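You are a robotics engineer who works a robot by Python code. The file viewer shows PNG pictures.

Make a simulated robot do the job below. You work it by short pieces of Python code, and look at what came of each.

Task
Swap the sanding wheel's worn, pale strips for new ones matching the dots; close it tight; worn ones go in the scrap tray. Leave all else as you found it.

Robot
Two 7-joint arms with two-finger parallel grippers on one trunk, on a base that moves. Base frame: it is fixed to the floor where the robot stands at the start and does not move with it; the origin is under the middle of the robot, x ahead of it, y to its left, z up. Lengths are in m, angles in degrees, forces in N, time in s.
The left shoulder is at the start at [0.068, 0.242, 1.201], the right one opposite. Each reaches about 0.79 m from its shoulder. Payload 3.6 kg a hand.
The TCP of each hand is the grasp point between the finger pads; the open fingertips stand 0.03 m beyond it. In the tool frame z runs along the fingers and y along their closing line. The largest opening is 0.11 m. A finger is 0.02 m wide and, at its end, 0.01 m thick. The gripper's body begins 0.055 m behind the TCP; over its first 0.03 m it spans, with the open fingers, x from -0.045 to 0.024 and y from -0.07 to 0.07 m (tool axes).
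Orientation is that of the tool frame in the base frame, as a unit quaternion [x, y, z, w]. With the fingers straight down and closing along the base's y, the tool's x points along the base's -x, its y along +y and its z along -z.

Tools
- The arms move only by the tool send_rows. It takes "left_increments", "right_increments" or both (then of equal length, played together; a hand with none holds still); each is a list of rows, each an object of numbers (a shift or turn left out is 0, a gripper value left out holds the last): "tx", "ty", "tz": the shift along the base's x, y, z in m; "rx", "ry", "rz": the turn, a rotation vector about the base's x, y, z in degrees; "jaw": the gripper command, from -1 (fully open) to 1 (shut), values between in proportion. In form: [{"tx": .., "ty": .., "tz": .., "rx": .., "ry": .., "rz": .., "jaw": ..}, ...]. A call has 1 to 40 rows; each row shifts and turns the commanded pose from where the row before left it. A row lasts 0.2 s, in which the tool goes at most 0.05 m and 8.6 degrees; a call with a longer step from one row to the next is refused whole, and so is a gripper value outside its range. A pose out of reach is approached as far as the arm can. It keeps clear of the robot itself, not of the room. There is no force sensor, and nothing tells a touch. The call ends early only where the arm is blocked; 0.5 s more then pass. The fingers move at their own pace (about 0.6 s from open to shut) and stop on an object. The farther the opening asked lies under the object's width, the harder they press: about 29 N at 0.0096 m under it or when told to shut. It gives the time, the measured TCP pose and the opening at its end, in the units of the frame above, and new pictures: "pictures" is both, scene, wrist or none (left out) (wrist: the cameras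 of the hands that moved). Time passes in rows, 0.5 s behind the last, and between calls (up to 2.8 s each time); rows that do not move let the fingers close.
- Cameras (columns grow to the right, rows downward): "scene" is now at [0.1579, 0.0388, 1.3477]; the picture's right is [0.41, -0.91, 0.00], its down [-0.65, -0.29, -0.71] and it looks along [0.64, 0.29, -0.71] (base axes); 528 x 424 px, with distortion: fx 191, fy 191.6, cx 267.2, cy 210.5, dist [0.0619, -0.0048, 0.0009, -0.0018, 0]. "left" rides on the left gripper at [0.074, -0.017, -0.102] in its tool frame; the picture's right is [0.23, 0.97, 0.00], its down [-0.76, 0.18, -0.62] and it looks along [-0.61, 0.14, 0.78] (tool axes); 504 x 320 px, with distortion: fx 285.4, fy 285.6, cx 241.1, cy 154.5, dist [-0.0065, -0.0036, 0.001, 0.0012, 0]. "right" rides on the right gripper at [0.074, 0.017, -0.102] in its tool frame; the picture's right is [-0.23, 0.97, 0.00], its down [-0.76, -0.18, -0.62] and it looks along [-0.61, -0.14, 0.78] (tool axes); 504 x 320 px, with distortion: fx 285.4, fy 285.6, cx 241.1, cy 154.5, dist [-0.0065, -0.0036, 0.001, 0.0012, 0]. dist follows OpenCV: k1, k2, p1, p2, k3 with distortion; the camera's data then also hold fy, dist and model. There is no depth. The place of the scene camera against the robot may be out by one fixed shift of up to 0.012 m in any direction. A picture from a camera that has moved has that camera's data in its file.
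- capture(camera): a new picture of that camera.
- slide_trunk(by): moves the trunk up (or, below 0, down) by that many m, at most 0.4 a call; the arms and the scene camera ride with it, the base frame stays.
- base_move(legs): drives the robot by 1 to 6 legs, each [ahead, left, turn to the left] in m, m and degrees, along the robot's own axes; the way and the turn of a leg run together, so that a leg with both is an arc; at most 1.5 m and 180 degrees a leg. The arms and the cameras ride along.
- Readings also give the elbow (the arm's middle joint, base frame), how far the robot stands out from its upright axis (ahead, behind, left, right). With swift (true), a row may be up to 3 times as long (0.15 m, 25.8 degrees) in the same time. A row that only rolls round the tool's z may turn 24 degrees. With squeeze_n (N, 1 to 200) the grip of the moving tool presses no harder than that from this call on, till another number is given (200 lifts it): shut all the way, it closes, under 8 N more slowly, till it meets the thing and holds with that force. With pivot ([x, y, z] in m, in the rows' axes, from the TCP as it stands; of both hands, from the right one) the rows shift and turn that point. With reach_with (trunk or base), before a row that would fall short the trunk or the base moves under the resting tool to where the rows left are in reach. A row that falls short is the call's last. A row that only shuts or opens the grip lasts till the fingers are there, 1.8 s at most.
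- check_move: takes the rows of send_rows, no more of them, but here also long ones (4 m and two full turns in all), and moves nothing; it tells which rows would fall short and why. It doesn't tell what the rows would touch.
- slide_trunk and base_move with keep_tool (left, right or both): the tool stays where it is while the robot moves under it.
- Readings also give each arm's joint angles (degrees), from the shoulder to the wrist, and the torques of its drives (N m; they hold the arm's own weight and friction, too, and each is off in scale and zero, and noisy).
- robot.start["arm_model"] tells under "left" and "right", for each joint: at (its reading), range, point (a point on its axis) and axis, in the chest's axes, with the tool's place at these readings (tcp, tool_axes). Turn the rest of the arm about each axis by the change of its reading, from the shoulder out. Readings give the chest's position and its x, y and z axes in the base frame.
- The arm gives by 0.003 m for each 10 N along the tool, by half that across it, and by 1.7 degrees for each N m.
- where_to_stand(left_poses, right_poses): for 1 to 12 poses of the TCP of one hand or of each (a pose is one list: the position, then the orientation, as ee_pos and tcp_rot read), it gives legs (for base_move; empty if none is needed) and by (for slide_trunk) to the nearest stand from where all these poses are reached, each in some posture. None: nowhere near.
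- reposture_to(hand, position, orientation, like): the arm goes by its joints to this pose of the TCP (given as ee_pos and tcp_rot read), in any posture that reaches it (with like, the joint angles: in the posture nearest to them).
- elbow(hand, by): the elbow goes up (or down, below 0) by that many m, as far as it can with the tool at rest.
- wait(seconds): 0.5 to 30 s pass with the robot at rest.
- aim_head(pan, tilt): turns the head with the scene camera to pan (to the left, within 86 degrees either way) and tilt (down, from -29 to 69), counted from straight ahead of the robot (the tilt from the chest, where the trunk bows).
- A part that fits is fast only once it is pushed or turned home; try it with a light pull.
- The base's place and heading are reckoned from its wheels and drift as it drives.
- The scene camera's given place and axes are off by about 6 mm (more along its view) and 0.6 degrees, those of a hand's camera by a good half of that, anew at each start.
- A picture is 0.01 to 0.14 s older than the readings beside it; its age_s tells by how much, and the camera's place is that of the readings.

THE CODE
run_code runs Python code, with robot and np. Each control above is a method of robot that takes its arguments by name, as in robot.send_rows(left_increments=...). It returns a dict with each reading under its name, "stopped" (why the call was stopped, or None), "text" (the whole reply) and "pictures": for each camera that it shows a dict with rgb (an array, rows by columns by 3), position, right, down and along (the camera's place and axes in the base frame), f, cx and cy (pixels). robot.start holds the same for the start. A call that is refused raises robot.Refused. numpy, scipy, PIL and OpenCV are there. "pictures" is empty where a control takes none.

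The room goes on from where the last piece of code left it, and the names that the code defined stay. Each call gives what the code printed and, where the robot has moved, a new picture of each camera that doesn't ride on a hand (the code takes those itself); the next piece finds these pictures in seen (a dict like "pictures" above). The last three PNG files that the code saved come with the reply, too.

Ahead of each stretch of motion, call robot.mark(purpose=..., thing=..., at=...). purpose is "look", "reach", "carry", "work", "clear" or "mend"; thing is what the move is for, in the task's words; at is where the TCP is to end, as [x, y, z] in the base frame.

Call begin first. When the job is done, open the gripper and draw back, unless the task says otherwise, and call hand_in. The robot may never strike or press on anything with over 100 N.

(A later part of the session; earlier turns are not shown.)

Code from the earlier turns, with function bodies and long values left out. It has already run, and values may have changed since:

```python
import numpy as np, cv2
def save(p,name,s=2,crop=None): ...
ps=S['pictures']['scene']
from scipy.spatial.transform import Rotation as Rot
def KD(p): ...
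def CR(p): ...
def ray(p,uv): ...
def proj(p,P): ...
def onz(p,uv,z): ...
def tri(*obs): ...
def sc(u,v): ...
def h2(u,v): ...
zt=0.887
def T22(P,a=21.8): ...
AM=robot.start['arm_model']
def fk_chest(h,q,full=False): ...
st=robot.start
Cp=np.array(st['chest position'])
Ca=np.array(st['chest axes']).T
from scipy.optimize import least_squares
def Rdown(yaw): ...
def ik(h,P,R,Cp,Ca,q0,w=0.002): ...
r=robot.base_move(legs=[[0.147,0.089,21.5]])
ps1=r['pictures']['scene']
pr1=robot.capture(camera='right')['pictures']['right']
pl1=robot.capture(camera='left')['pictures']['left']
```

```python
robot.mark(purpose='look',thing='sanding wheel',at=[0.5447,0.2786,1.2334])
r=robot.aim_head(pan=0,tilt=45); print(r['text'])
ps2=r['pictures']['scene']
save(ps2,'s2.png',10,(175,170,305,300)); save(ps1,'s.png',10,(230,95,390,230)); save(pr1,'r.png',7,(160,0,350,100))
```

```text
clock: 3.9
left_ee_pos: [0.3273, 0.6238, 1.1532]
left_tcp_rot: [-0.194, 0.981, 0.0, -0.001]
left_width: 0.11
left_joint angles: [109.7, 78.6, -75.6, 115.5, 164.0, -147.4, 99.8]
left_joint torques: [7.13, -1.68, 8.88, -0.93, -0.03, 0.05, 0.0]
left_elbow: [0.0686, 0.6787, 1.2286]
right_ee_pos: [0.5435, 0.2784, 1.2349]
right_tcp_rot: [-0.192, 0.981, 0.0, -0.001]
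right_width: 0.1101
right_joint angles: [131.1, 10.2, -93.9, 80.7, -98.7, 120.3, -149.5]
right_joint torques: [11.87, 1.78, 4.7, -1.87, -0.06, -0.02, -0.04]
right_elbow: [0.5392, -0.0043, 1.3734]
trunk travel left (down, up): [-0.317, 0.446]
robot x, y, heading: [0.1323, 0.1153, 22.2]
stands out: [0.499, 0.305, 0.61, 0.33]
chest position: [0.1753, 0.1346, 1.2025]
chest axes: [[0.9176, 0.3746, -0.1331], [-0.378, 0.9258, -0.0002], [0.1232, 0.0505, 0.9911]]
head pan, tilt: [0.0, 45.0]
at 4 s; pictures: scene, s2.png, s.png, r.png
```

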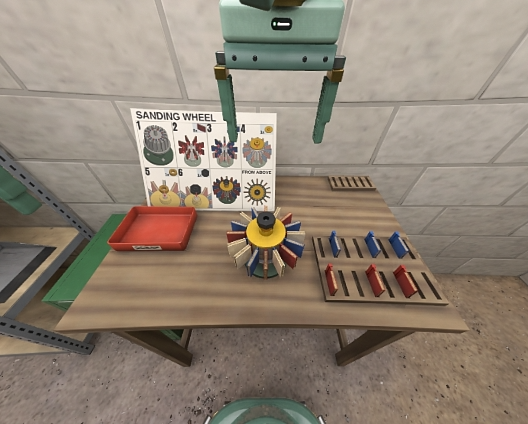

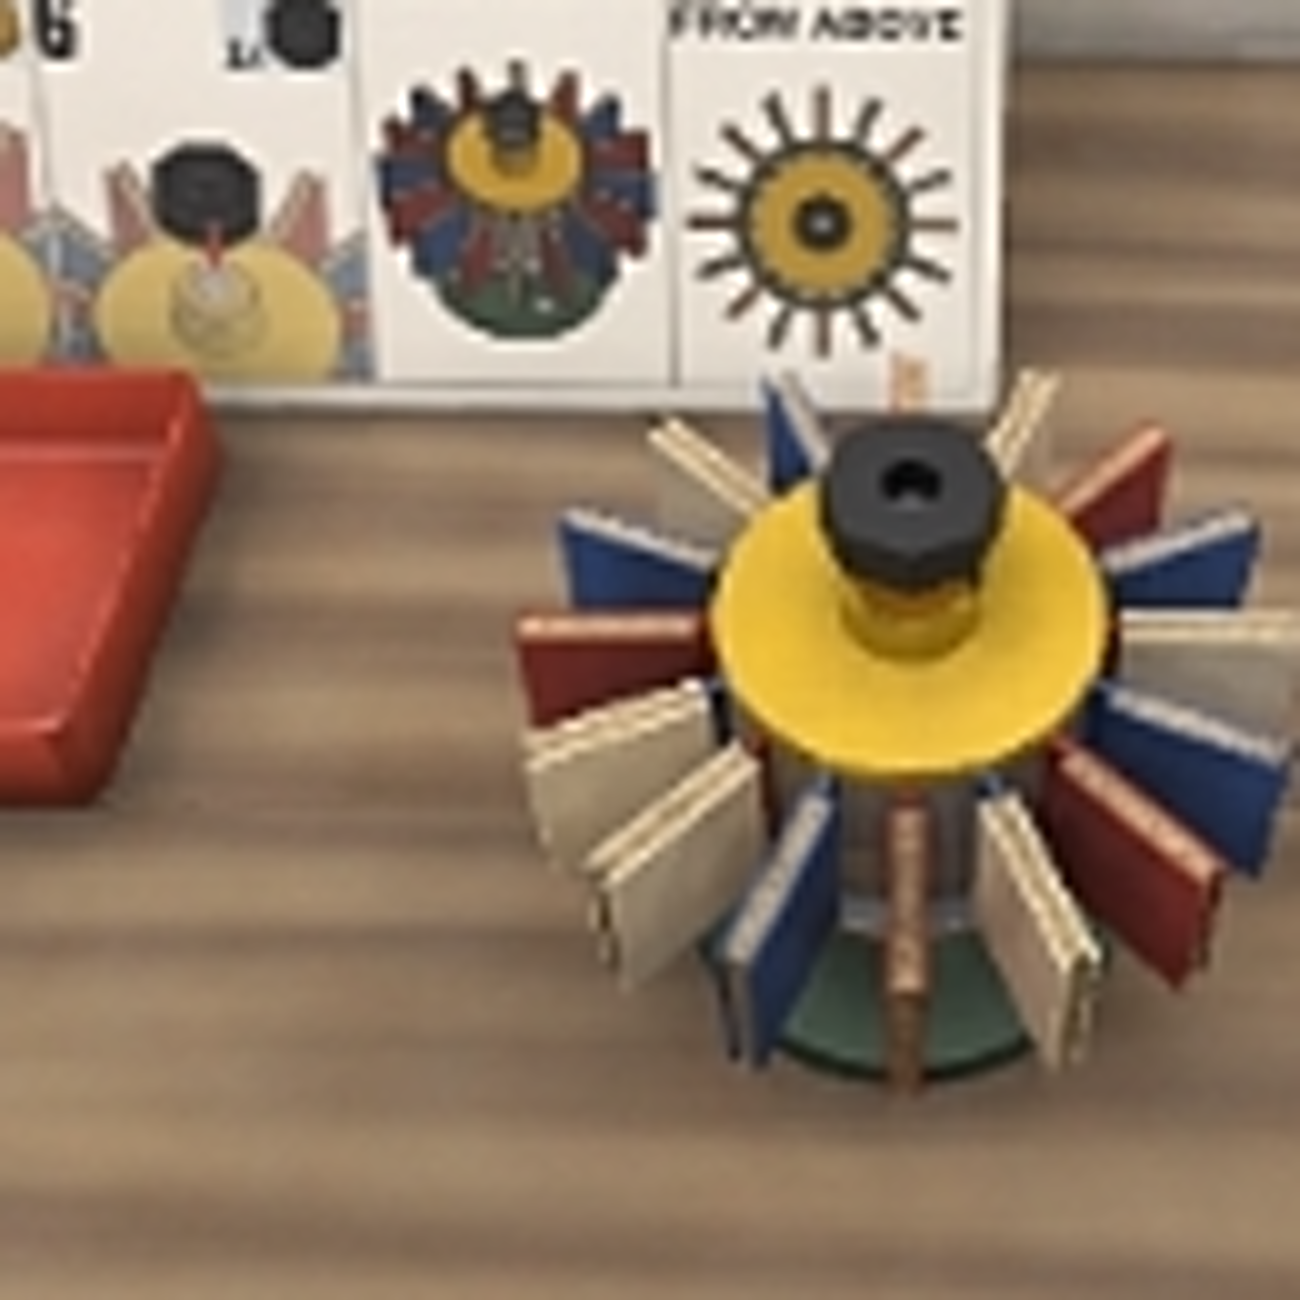

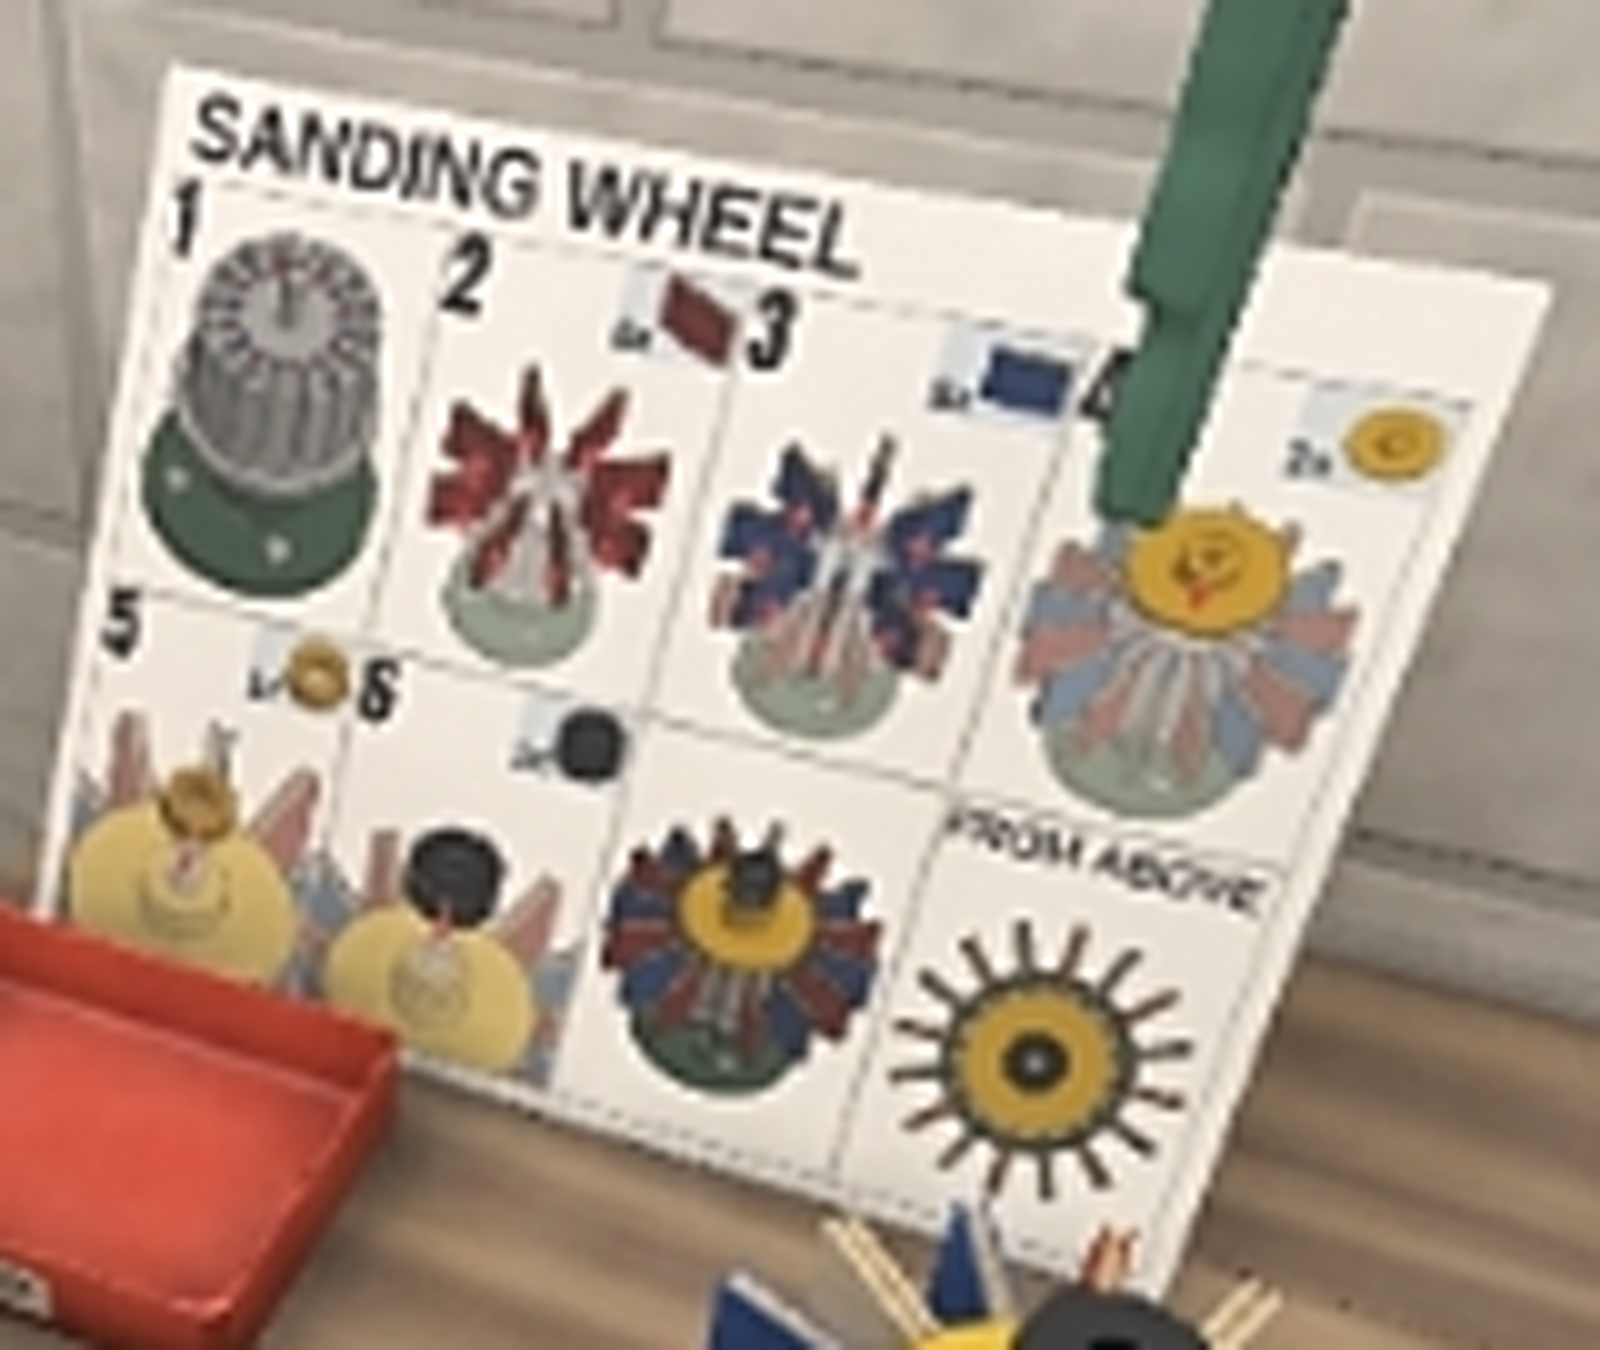

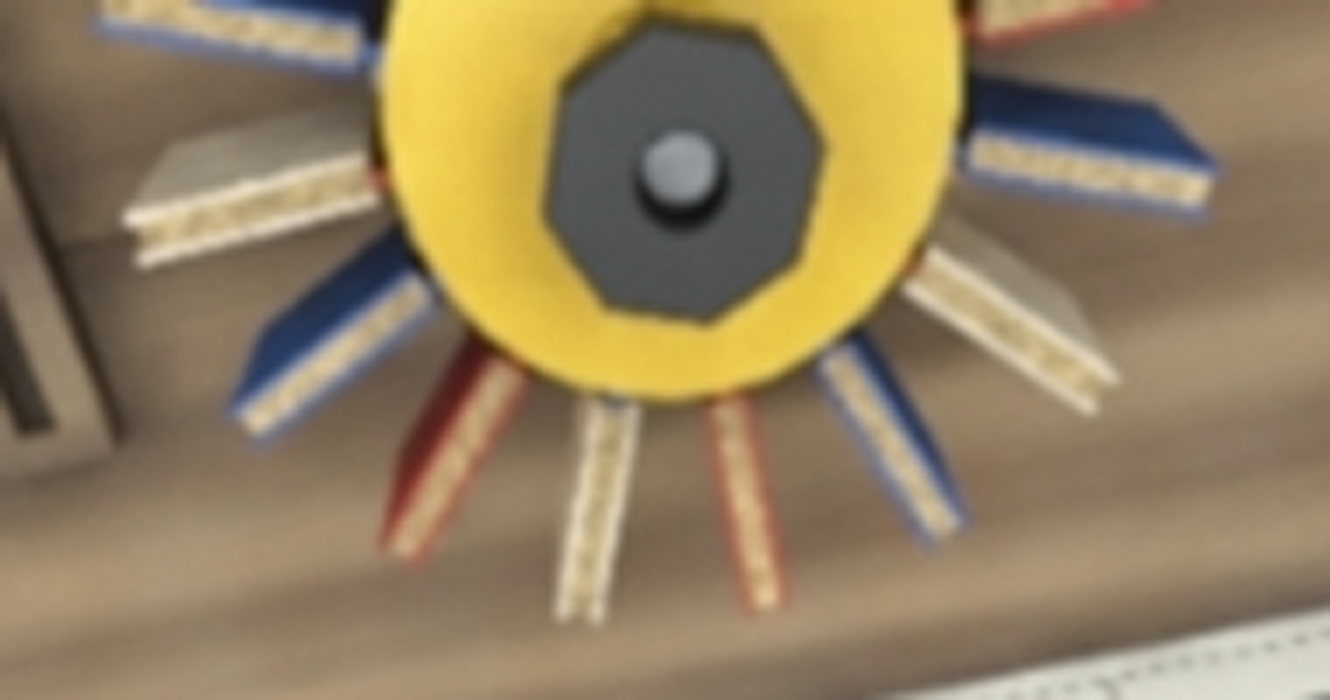

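```python
def z2(u,v,s,c): return (c[0]+(u+.5)/s-.5,c[1]+(v+.5)/s-.5)
a=lambda u,v:z2(u,v,10,(175,170)); b=lambda u,v:z2(u,v,7,(160,0)); c=lambda u,v:z2(u,v,3,(0,0))
print('nut hole',tri((ps2,a(910,482)),(pr1,b(682,182))))
print('nut hole 3',tri((ps2,a(910,482)),(pr1,b(682,182)),(ps,z2(475,158,12,(205,160))),(ps1,c(1025,693))))
N,_=tri((ps2,a(910,482)),(pr1,b(682,182)))
for uv in [(652,25),(752,35),(826,148),(803,265),(708,324),(605,308),(545,215),(562,95)]:
    P=onz(pr1,b(*uv),N[2]); d=P-N; print(np.round(np.hypot(*d[:2]),4),np.round(np.degrees(np.arctan2(d[1],d[0])),1))
tips=[((1298,622),(130,240)),((1250,520),(243,425)),((1160,432),(400,555)),((1040,375),(580,620)),((908,357),(768,607)),((778,378),(947,533)),((660,428),(1108,397)),((565,518),(1213,188))]
for u,v in tips:
    P,e=tri((ps2,a(*u)),(pr1,b(*v))); d=P-N; print(P,e,np.round(np.hypot(*d[:2]),4),np.round(np.degrees(np.arctan2(d[1],d[0])),1))
print(r['right_ee_pos'],r['right_tcp_rot'],r['right_joint angles'],pr1['position'],pr1['along'])
print(robot.check_move(right_increments=[{'tz':-0.1,'rz':-150}])['text'])
```

```text
nut hole (array([0.5392, 0.2902, 1.0482]), [array([-1.1,  0. ]), array([-2.4,  0.7])])
nut hole 3 (array([0.5429, 0.2888, 1.0426]), [array([0.2, 0.8]), array([-4.7,  2.9]), array([-1.9,  0. ]), array([ 0.1, -0.4])])
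0.0199 -164.3
0.0214 159.1
0.0219 111.9
0.0219 71.2
0.0194 28.9
0.0179 -17.3
0.0167 -68.3
0.018 -120.3
[0.5738 0.2081 0.999 ] [array([-1.2,  0.2]), array([-2.4,  0.9])] 0.0891 -67.1
[0.6025 0.2274 0.9962] [array([-1.3,  0.2]), array([-2.5,  0.9])] 0.0892 -44.8
[0.6208 0.2565 0.9985] [array([-1.3,  0.2]), array([-2.5,  0.8])] 0.0884 -22.5
[0.6262 0.2904 1.0017] [array([-1. ,  0.1]), array([-2.1,  0.6])] 0.0871 0.1
[0.6166 0.3231 1.0051] [array([-0.8,  0. ]), array([-1.7,  0.4])] 0.0841 23.0
[0.5987 0.3515 1.0033] [array([-0.6, -0. ]), array([-1.4,  0.3])] 0.0855 45.8
[0.5715 0.3715 1.0031] [array([-0.7, -0.1]), array([-1.5,  0.3])] 0.0875 68.3
[0.5372 0.3784 1.0018] [array([-0.4, -0.1]), array([-0.9,  0.2])] 0.0882 91.3
[0.5435, 0.2784, 1.2349] [-0.192, 0.981, 0.0, -0.001] [131.1, 10.2, -93.9, 80.7, -98.7, 120.3, -149.5] [0.4701 0.2659 1.3352] [ 0.6123  0.0991 -0.7844]
every row is in reach
at 4 s; pictures: scene
```

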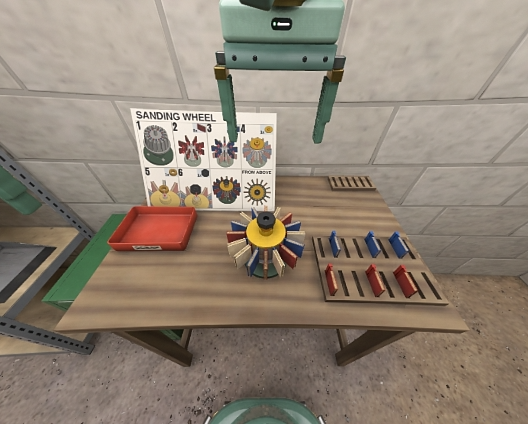

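```python
CMD={}; LOG=[]; PICS=[]
def q2R(q): return Rot.from_quat(q).as_matrix()
def yaw_of(R): return np.degrees(np.arctan2(R[1,0],R[0,0]))
CMD['right']=dict(P=np.array([0.5438,0.2783,1.2342]),R=Rdown(202.2),yaw=202.2,jaw=-1.)
CMD['left']=dict(P=np.array([0.3275,0.624,1.153]),R=Rdown(202.3),yaw=202.3,jaw=-1.)
def W(w): return float(np.clip(1-w/0.055,-1,1))
def seg(c,P=None,yaw=None,w=None,step=0.04,rstep=8.4,n=None,jaw=None):
    """rows from state c (changed in place) to P, yaw (fingers down)"""
    P=c['P'] if P is None else np.array(P,float); yaw=c['yaw'] if yaw is None else yaw
    d=P-c['P']; dy=yaw-c['yaw']
    k=int(max(1,np.ceil(np.linalg.norm(d)/step-1e-9),np.ceil(abs(dy)/rstep-1e-9),n or 0))
    if w is not None: jaw=W(w)
    rows=[]
    for i in range(k):
        row={}
        if np.linalg.norm(d)>0: row.update(tx=float(d[0]/k),ty=float(d[1]/k),tz=float(d[2]/k))
        if dy!=0: row['rz']=float(dy/k)
        if jaw is not None: row['jaw']=float(jaw)
        if not row: row={'tx':0.}
        rows.append(row)
    c['P']=P.copy(); c['yaw']=yaw; c['R']=Rdown(yaw)
    if jaw is not None: c['jaw']=jaw
    return rows
import copy
def plan(h): return copy.deepcopy(CMD[h])
def record(r,tag):
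    e=dict(tag=tag,r={k:v for k,v in r.items() if k not in('pictures','text')},cmd=copy.deepcopy(CMD)); LOG.append(e)
    return e
def shot(cam,tag=''):
    p=robot.capture(camera=cam)['pictures'][cam]; p=dict(p); p['cam']=cam; p['tag']=tag; p['log']=len(LOG)-1; PICS.append(p); return p
def report(r,hands):
    for h in hands:
        R=q2R(r[h+'_tcp_rot']); e=np.degrees(Rot.from_matrix(R@CMD[h]['R'].T).as_rotvec())
        print(h,'pos',r[h+'_ee_pos'],'err mm',np.round(1000*(np.array(r[h+'_ee_pos'])-CMD[h]['P']),1),'rot err',np.round(e,2),'w',r[h+'_width'],'\n   q',r[h+'_joint angles'],'tau',r[h+'_joint torques'])
    print('t',r['clock'],'stopped',r['stopped'],'chest',r['chest position'])
def go(right=None,left=None,tag='',quiet=False,**kw):
    """right/left = (state, rows)"""
    args={}; n=max(len(x[1]) for x in (right,left) if x)
    hands=[]
    for h,x in (('right',right),('left',left)):
        if x: args[h+'_increments']=x[1]+[{'tx':0.}]*(n-len(x[1])); hands.append(h)
    r=robot.send_rows(**args,**kw)
    for h,x in (('right',right),('left',left)):
        if x: CMD[h]=copy.deepcopy(x[0])
    record(r,tag)
    if not quiet or r['stopped']: report(r,hands)
    if r['stopped']: print(r['text'])
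    return r
record(r,'head'); p0=shot('right','head'); s0=shot('scene','head')
robot.mark(purpose='reach',thing="sanding wheel's nut",at=[0.540,0.290,1.10])
c=plan('right'); rows=seg(c,[0.540,0.290,1.18],105); r=go(right=(c,rows),tag='in1'); p1=shot('right','in1'); s1=shot('scene','in1')
c=plan('right'); rows=seg(c,[0.540,0.290,1.135],5); r=go(right=(c,rows),tag='in2'); p2=shot('right','in2'); s2=shot('scene','in2')
print(robot.check_move(right_increments=[{'tz':-0.035,'rz':-95},{'tz':-0.05}])['text'])
save(p1,'a.png',3); save(p2,'b.png',3)
```

```text
right pos [0.5399, 0.2908, 1.1794] err mm [-0.1  0.8 -0.6] rot err [ 0.16  0.02 -0.05] w 0.1101 
   q [120.9, 9.8, -89.1, 85.5, -107.4, 118.7, -45.6] tau [12.45, 0.8, 5.06, -1.41, 0.0, -0.02, -0.03]
t 6.7 stopped None chest [0.175, 0.1363, 1.204]
right pos [0.5404, 0.291, 1.1351] err mm [0.4 1.  0.1] rot err [ 0.11  0.   -0.07] w 0.1101 
   q [110.0, 10.4, -82.2, 89.6, -121.0, 124.0, 55.1] tau [12.95, -0.3, 5.39, 0.08, -0.08, 0.03, -0.06]
t 9.5 stopped None chest [0.1746, 0.1357, 1.2018]
every row is in reach
at 10 s; pictures: scene, a.png, b.png
```

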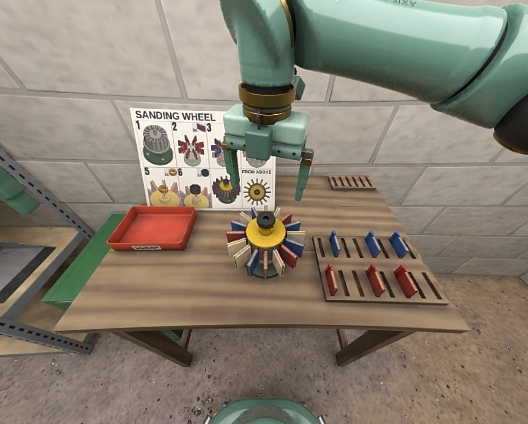

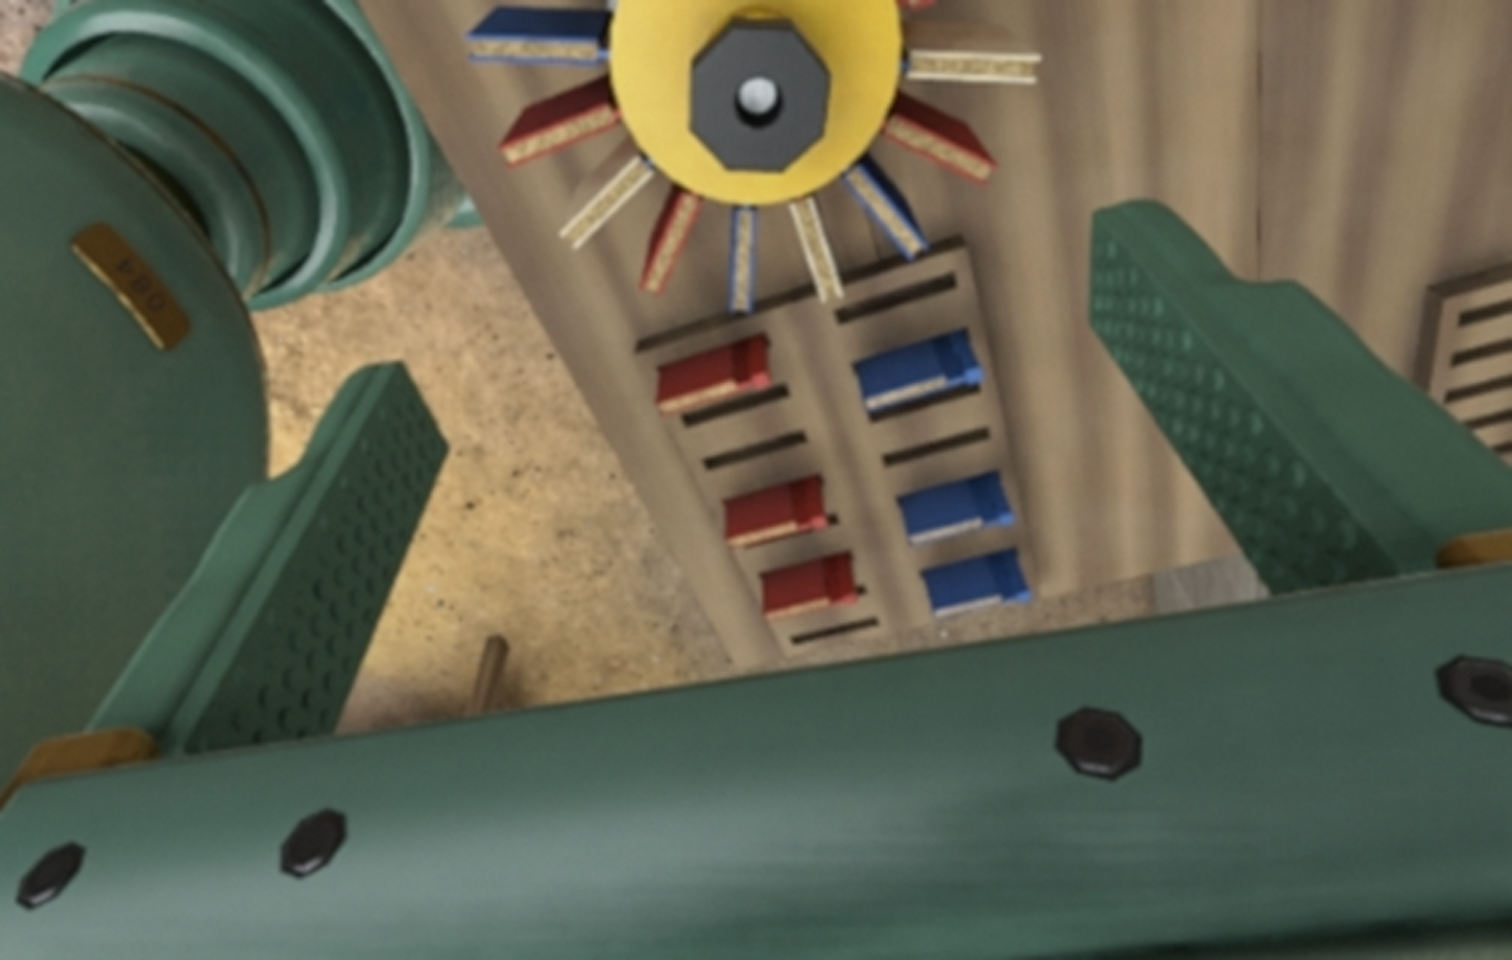

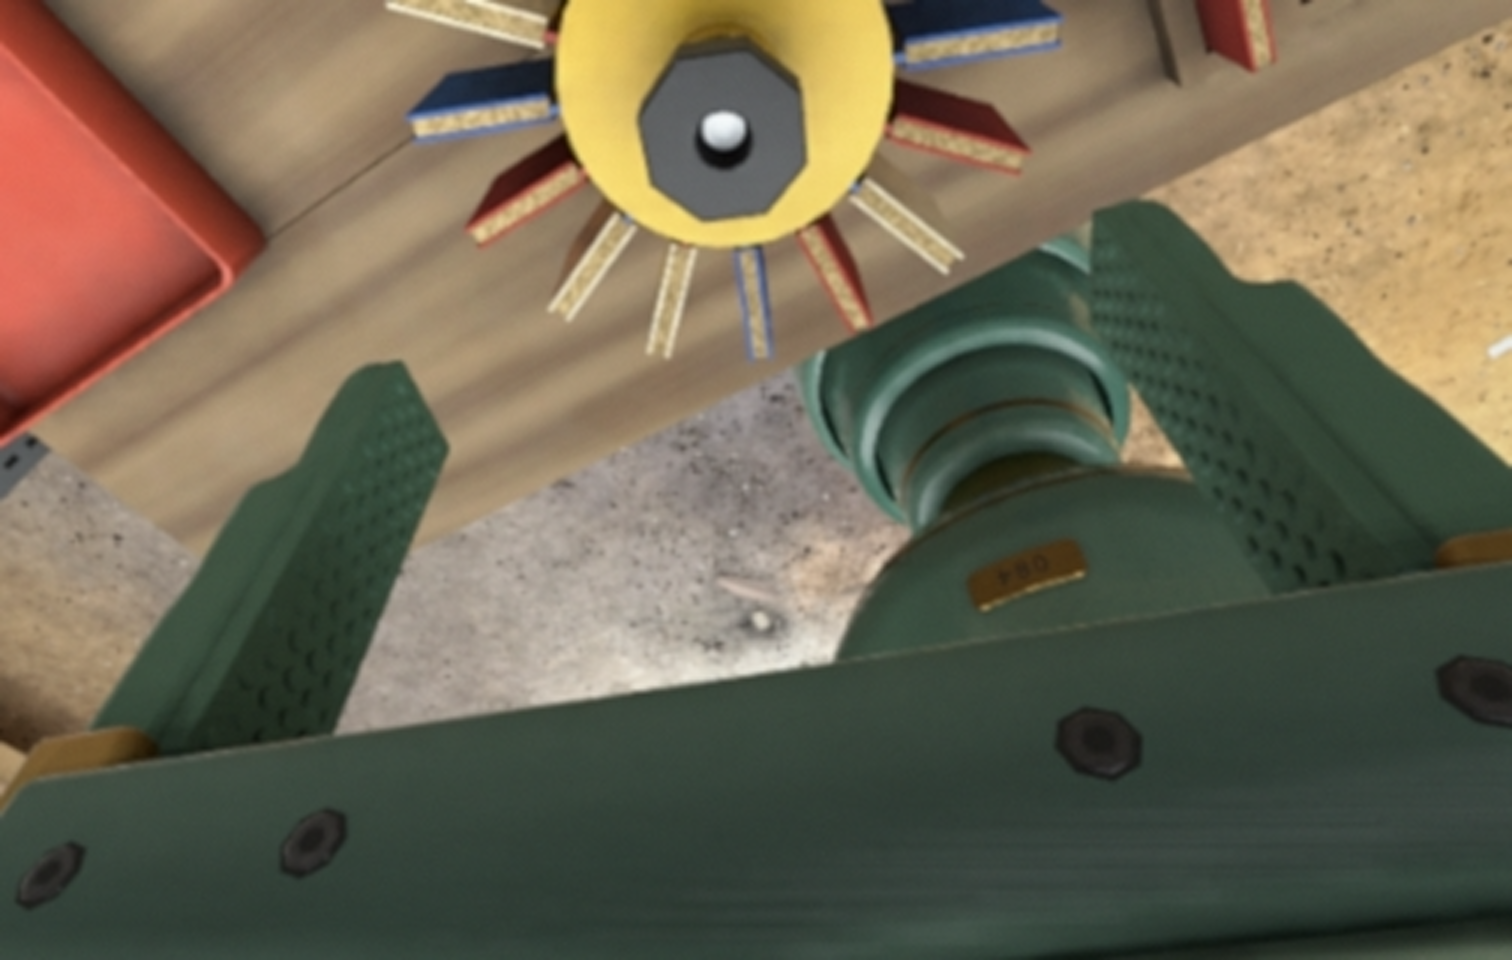

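```python
c=plan('right'); rows=seg(c,[0.540,0.290,1.095],-90,w=0.06); r=go(right=(c,rows),tag='in3'); p3=shot('right','in3'); s3=shot('scene','in3')
save(p3,'a.png',3); save(s3,'b.png',8,(200,130,340,300))
for p in (p0,p1,p2,p3):
    L=LOG[p['log']]['r']; R=q2R(L['right_tcp_rot']); P=np.array(L['right_ee_pos'])
    print(R.T@(p['position']-P), R.T@p['right'],R.T@p['along'])
```

```text
right pos [0.5399, 0.2903, 1.0962] err mm [-0.1  0.3  1.2] rot err [-0.08  0.24 -0.32] w 0.0597 
   q [97.6, 9.5, -73.9, 92.2, -139.5, 134.8, 145.2] tau [13.59, -0.55, 6.09, 0.53, -0.12, 0.05, 0.0]
t 12.3 stopped None chest [0.1746, 0.1358, 1.2015]
[ 0.0737  0.0163 -0.1004] [-0.2261  0.9741  0.0005] [-0.6077 -0.1416  0.7815]
[ 0.0731  0.0179 -0.1022] [-0.2287  0.9734  0.0017] [-0.6071 -0.1439  0.7815]
[ 0.0743  0.0178 -0.1021] [-0.2245  0.9745  0.0008] [-0.6076 -0.1408  0.7817]
[ 0.0749  0.0167 -0.1013] [-0.226   0.9741  0.0007] [-0.6066 -0.1414  0.7823]
at 12 s; pictures: scene, a.png, b.png
```

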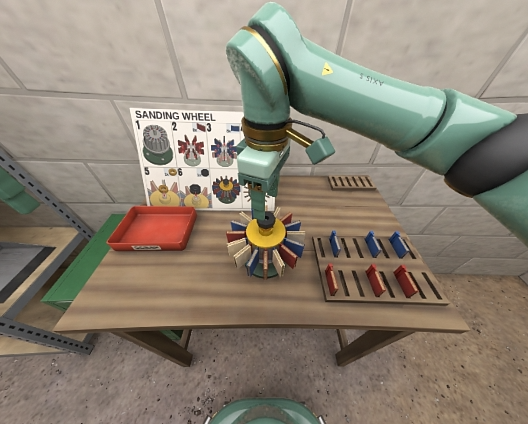

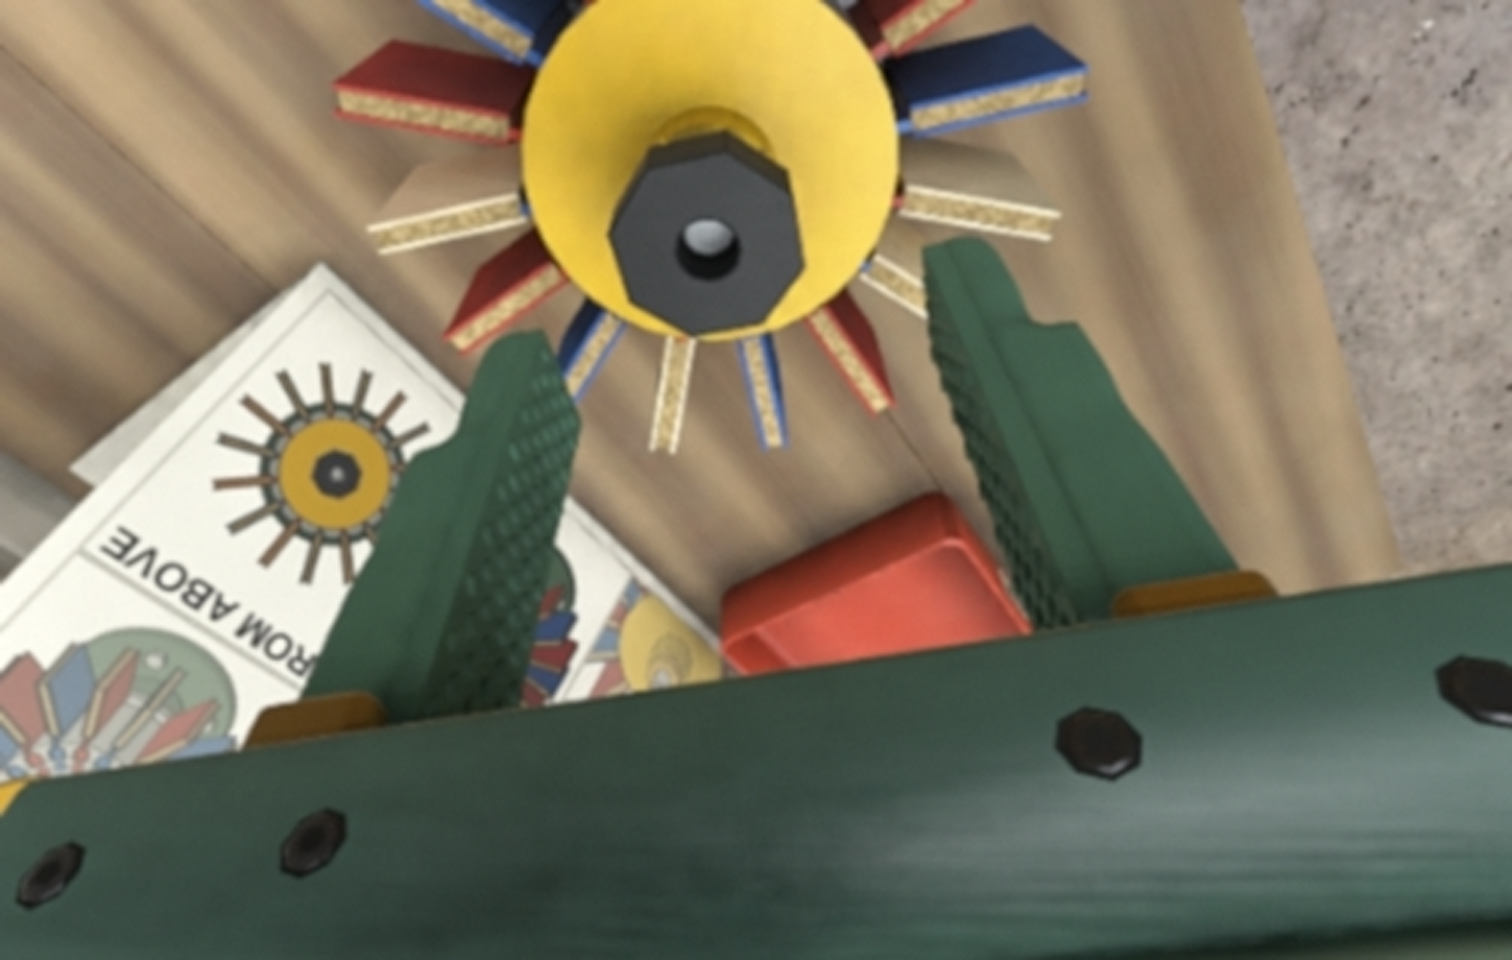

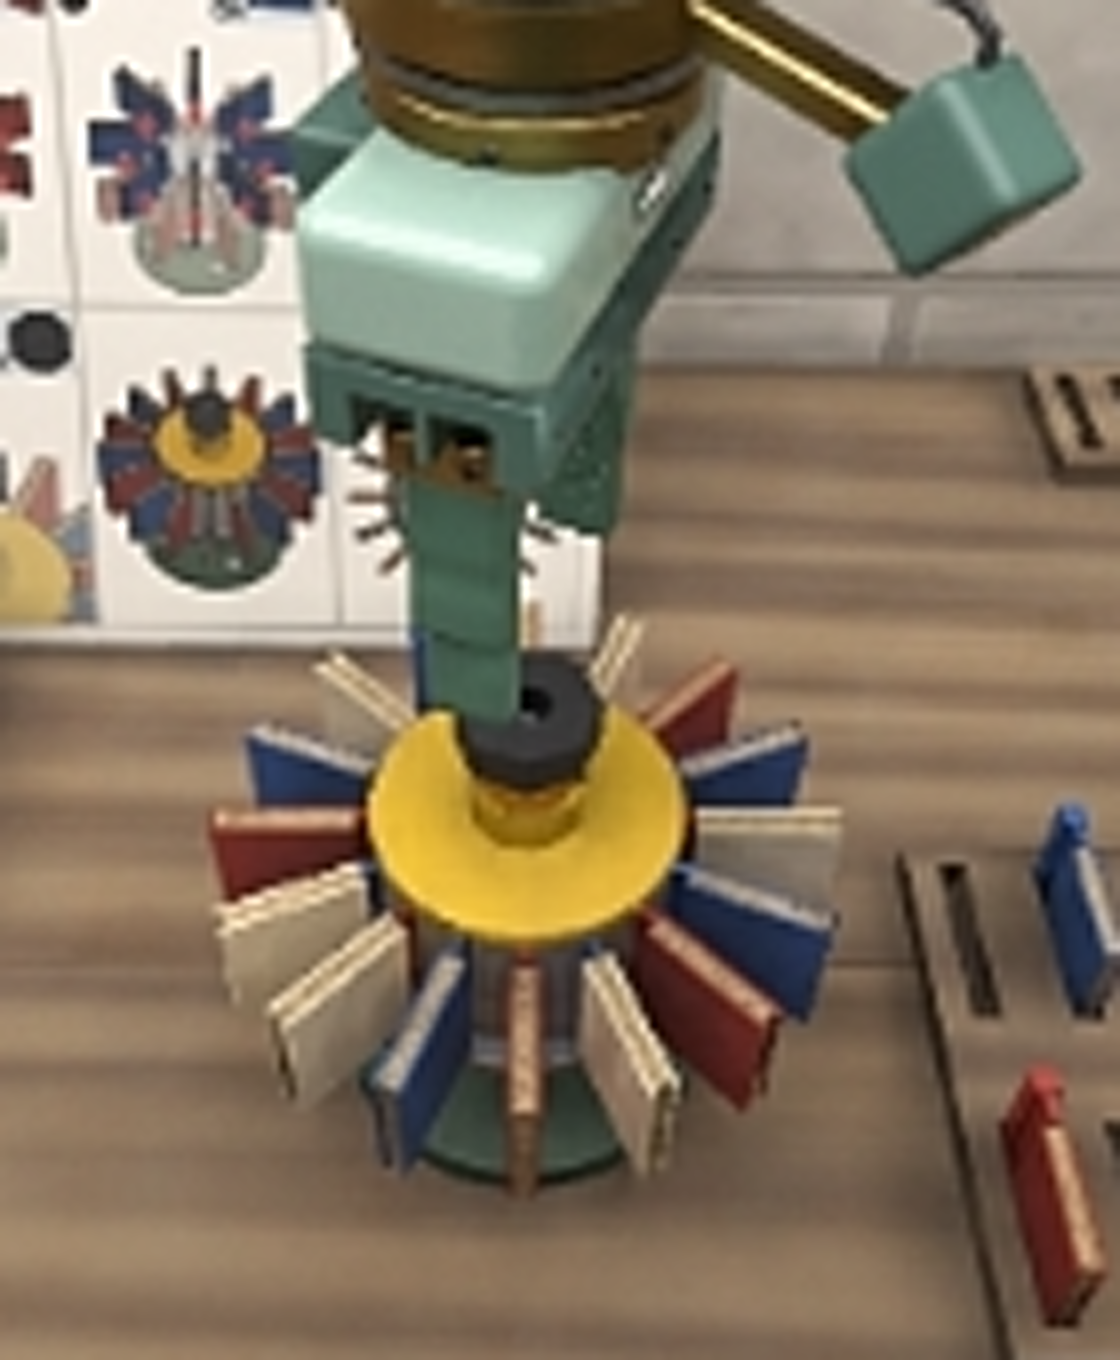

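```python
for p in (p0,p1,p2,p3):
    c=LOG[p['log']]['cmd']['right']; R=c['R']; P=c['P']
    print(R.T@(p['position']-P), R.T@p['right'],R.T@p['along'])
for p in (pr1,): print(p['position'],p0['position'])
for p in (s0,s1,s2,s3): print(p['position'],p['along'])
save(p1,'a.png',6,(145,0,365,115)); save(p2,'b.png',6,(125,0,365,130)); save(p3,'c.png',6,(105,0,370,160))
```

```text
[ 0.0737  0.0166 -0.1013] [-0.227   0.9739  0.0006] [-0.606  -0.1419  0.7827]
[ 0.0736  0.0181 -0.1018] [-0.2295  0.9733  0.002 ] [-0.6048 -0.1441  0.7833]
[ 0.0748  0.0172 -0.1022] [-0.2257  0.9742  0.0028] [-0.6073 -0.1431  0.7815]
[ 0.0744  0.0168 -0.1027] [-0.2315  0.9728 -0.0031] [-0.6047 -0.1415  0.7838]
[0.4701 0.2659 1.3352] [0.4693 0.2658 1.3355]
[0.2847 0.18   1.3477] [ 0.6543  0.2671 -0.7075]
[0.2844 0.1799 1.3488] [ 0.6543  0.267  -0.7076]
[0.2852 0.1803 1.3462] [ 0.6543  0.267  -0.7075]
[0.2853 0.1803 1.346 ] [ 0.6543  0.267  -0.7075]
at 12 s; pictures: a.png, b.png, c.png
```

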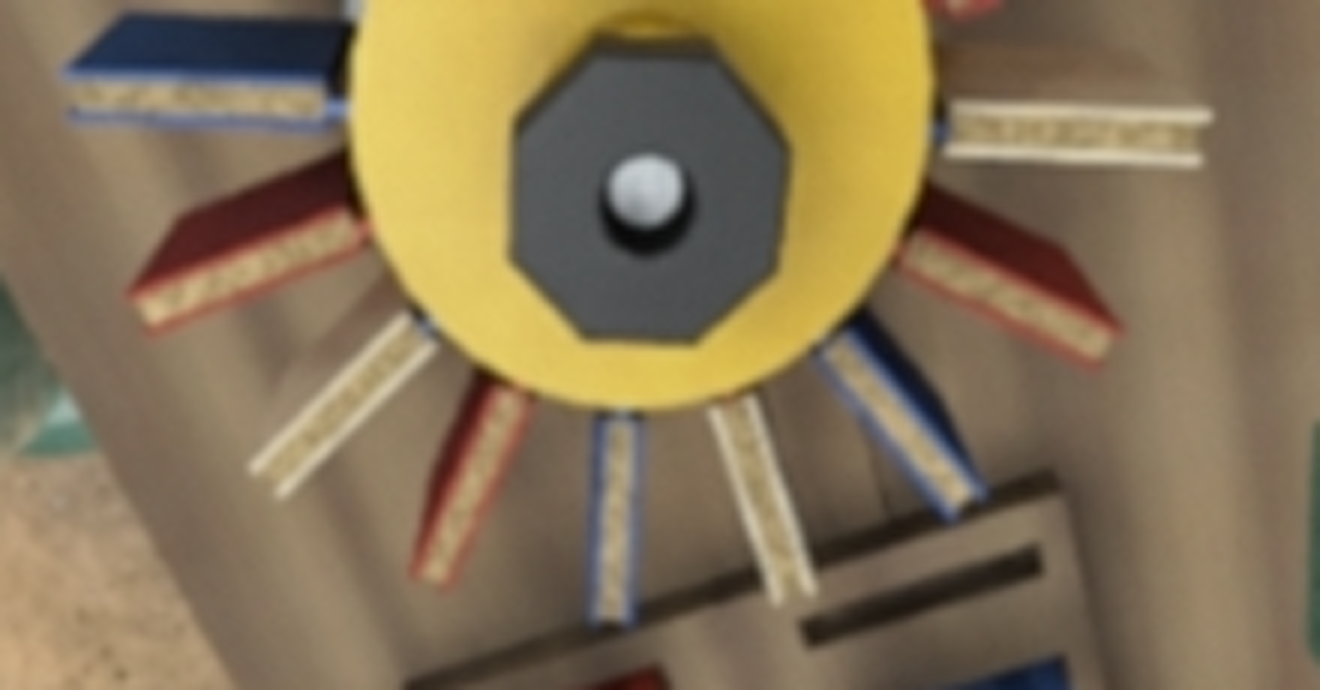

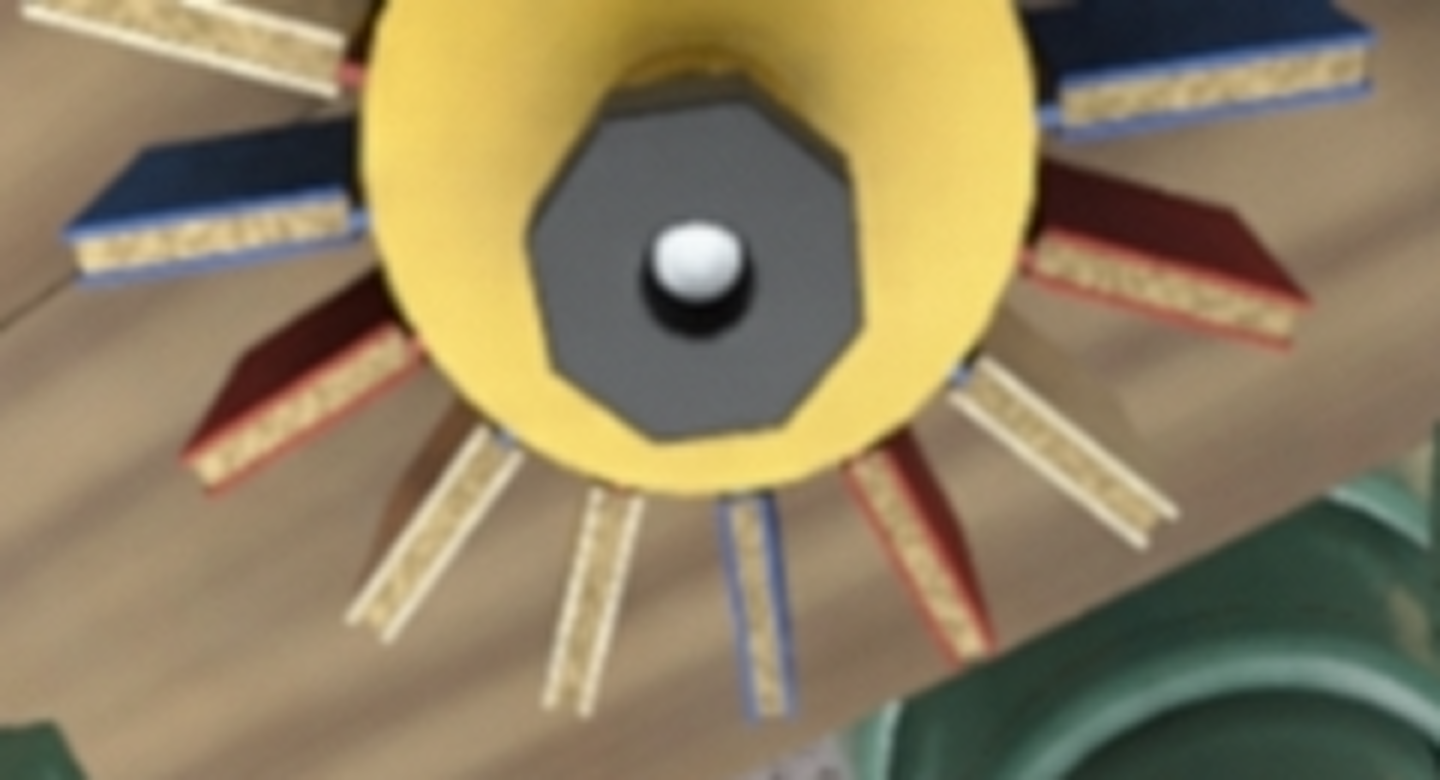

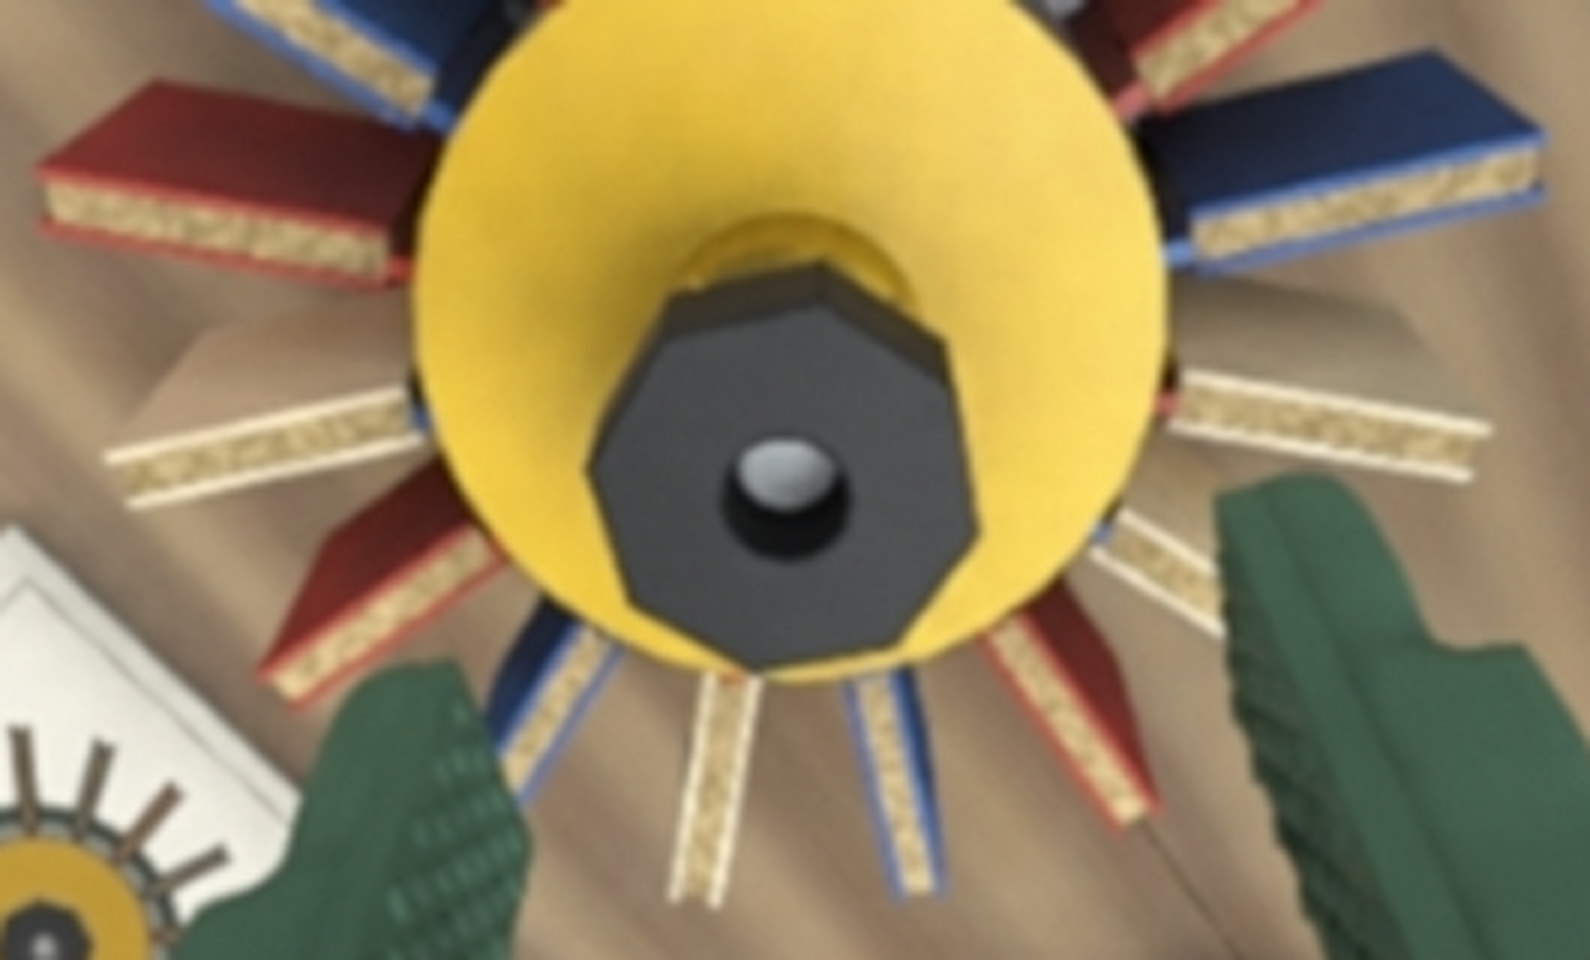

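```python
OBS=[(pr1,7,(160,0),[(826,148),(803,265),(708,324),(605,308),(545,215),(562,95)],[(130,240),(243,425),(400,555),(580,620),(768,607),(947,533),(1108,397),(1213,188)]),
(p1,6,(145,0),[(592,55),(710,60),(791,155),(780,270),(695,346),(582,341),(508,262),(513,135)],[(66,97),(140,315),(263,483),(430,585),(612,627),(797,597),(968,508),(1113,348),(1207,139)]),
(p2,6,(125,0),[(603,122),(738,103),(850,188),(866,325),(785,428),(655,443),(552,370),(527,240)],[(72,260),(195,477),(366,632),(567,712),(772,718),(977,660),(1162,531),(1303,325),(1374,62)]),
(p3,6,(105,0),[(668,338),(815,305),(950,385),(981,530),(900,645),(757,672),(630,603),(586,468)],[(39,198),(117,482),(277,693),(695,905),(922,897),(1140,820),(1482,455),(1545,165)])]
def corr(p,m,extra=None):
    R=CR(p); q=dict(p); R2=R@Rot.from_rotvec(np.radians(m[3:6])).as_matrix(); pos=np.array(p['position'])+R@np.array(m[:3])/1000
    if extra is not None:
        pos=pos+np.array(extra[:3])/1000; R2=Rot.from_rotvec(np.radians(extra[3:6])).as_matrix()@R2
    q['position']=pos; q['right'],q['down'],q['along']=R2.T; return q
def ring(cx,cy,r,z,a0,n): 
    a=np.radians(a0+np.arange(n)*360/n); return np.c_[cx+r*np.cos(a),cy+r*np.sin(a),np.full(n,z)]
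x0=np.r_[np.zeros(6),0.540,0.290,1.045,0.0195,22.5,0.088,1.0,0.3,np.zeros(6*len(OBS))]
def model(x): return ring(x[6],x[7],x[9],x[8],x[10],8),ring(x[6],x[7],x[11],x[12],x[13],16)
ASS=[]
for p,s,cr,nv,tp in OBS:
    A,B=model(x0); pa,pb=proj(p,A),proj(p,B)
    nv=np.array([z2(*u,s,cr) for u in nv]); tp=np.array([z2(*u,s,cr) for u in tp])
    ia=[np.argmin(np.linalg.norm(pa-u,axis=1)) for u in nv]; ib=[np.argmin(np.linalg.norm(pb-u,axis=1)) for u in tp]
    ASS.append((p,nv,ia,tp,ib)); print(ia,ib)
def res(x):
    A,B=model(x); o=[]
    for k,(p,nv,ia,tp,ib) in enumerate(ASS):
        e=x[14+6*k:20+6*k]; q=corr(p,x[:6],e)
        o+=[((proj(q,A[ia])-nv)/0.4).ravel(),((proj(q,B[ib])-tp)/0.5).ravel(),e[:3]/0.3,e[3:]/0.03]
    o+=[x[:3]/3,x[3:6]/0.35]
    return np.concatenate(o)
sol=least_squares(res,x0,x_scale='jac'); x=sol.x; sd=np.sqrt(np.diag(np.linalg.inv(sol.jac.T@sol.jac)))
print(x[:14]);print(sd[:14]);print(x[14:].reshape(-1,6)); print(np.sqrt(np.mean(sol.fun**2)))
MR=x[:6].copy(); XW=x.copy()
```

```text
[np.int64(2), np.int64(1), np.int64(0), np.int64(7), np.int64(6), np.int64(5)] [np.int64(13), np.int64(14), np.int64(15), np.int64(0), np.int64(1), np.int64(2), np.int64(3), np.int64(4)]
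[np.int64(1), np.int64(1), np.int64(0), np.int64(0), np.int64(7), np.int64(6), np.int64(3), np.int64(2)] [np.int64(8), np.int64(9), np.int64(10), np.int64(11), np.int64(12), np.int64(13), np.int64(14), np.int64(15), np.int64(0)]
[np.int64(0), np.int64(7), np.int64(7), np.int64(6), np.int64(5), np.int64(2), np.int64(1), np.int64(0)] [np.int64(4), np.int64(5), np.int64(6), np.int64(7), np.int64(8), np.int64(9), np.int64(10), np.int64(11), np.int64(12)]
[np.int64(6), np.int64(5), np.int64(4), np.int64(4), np.int64(2), np.int64(1), np.int64(7), np.int64(7)] [np.int64(15), np.int64(0), np.int64(1), np.int64(3), np.int64(4), np.int64(5), np.int64(7), np.int64(8)]
[ 1.091  -2.8966 -2.2903 -0.9704 -0.4095 -0.4558  0.5433  0.2907  1.0353
  0.0201 22.566   0.0969  0.9711  0.0648]
[0.5639 2.0059 2.4235 0.151  0.22   0.2701 0.0002 0.0002 0.0033 0.0002
 0.379  0.0006 0.0035 0.3468]
[[-0.3842 -0.9998 -0.1812 -0.0589  0.0729 -0.0195]
 [ 0.7051  0.1195  0.1995 -0.051   0.1108 -0.1133]
 [-0.0071  0.2302 -0.1821 -0.0414  0.1281  0.0012]
 [-0.3137  0.65    0.1638 -0.0553  0.1116  0.1333]]
12.366388420415014
at 12 s; pictures: none, as the robot has not moved
```

```python
ASS=[]
for p,s,cr,nv,tp in OBS:
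    A,B=model(x0); pa,pb=proj(p,A),proj(p,B)
    nv=np.array([z2(*u,s,cr) for u in nv]); tp=np.array([z2(*u,s,cr) for u in tp])
    cen=nv.mean(0) if len(nv)==8 else np.array(z2(682,182,s,cr)); print(cen-pa.mean(0))
    pa=pa+cen-pa.mean(0)
    ia=[int(np.argmin(np.linalg.norm(pa-u,axis=1))) for u in nv]; ib=[int(np.argmin(np.linalg.norm(pb-u,axis=1))) for u in tp]
    ASS.append((p,nv,ia,tp,ib)); print(ia,ib)
sol=least_squares(res,x0,x_scale='jac'); x=sol.x; sd=np.sqrt(np.diag(np.linalg.inv(sol.jac.T@sol.jac)))
print(x[:14]);print(sd[:14]);print(x[14:].reshape(-1,6)); print(np.sqrt(np.mean(sol.fun**2)))
MR=x[:6].copy(); XW=x.copy()
```

```text
[ 2.9064 -0.1797]
[2, 1, 0, 7, 6, 5] [13, 14, 15, 0, 1, 2, 3, 4]
[ 11.4346 -12.8531]
[2, 1, 0, 7, 6, 5, 4, 3] [8, 9, 10, 11, 12, 13, 14, 15, 0]
[ -1.3842 -21.5563]
[0, 7, 6, 5, 4, 3, 2, 1] [4, 5, 6, 7, 8, 9, 10, 11, 12]
[ -6.2651 -11.7444]
[6, 5, 4, 3, 2, 1, 0, 7] [15, 0, 1, 3, 4, 5, 7, 8]
[-1.7301  2.2012  1.6247 -0.205  -0.1463 -0.1004  0.5468  0.2922  1.0293
  0.0209 22.3427  0.094   0.978  -0.3387]
[0.5556 1.9971 2.4198 0.1524 0.2207 0.2733 0.0002 0.0002 0.0033 0.0002
 0.3761 0.0006 0.0034 0.3482]
[[-0.0252 -0.0969  0.1438 -0.0014 -0.0081 -0.017 ]
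 [-0.1845  0.0041 -0.1494  0.005   0.0116 -0.0083]
 [ 0.2015 -0.2226 -0.1625 -0.0093 -0.0046 -0.0428]
 [ 0.0082  0.3154  0.1681  0.0061  0.0031  0.068 ]]
1.0720683772625792
at 12 s; pictures: none, as the robot has not moved
```

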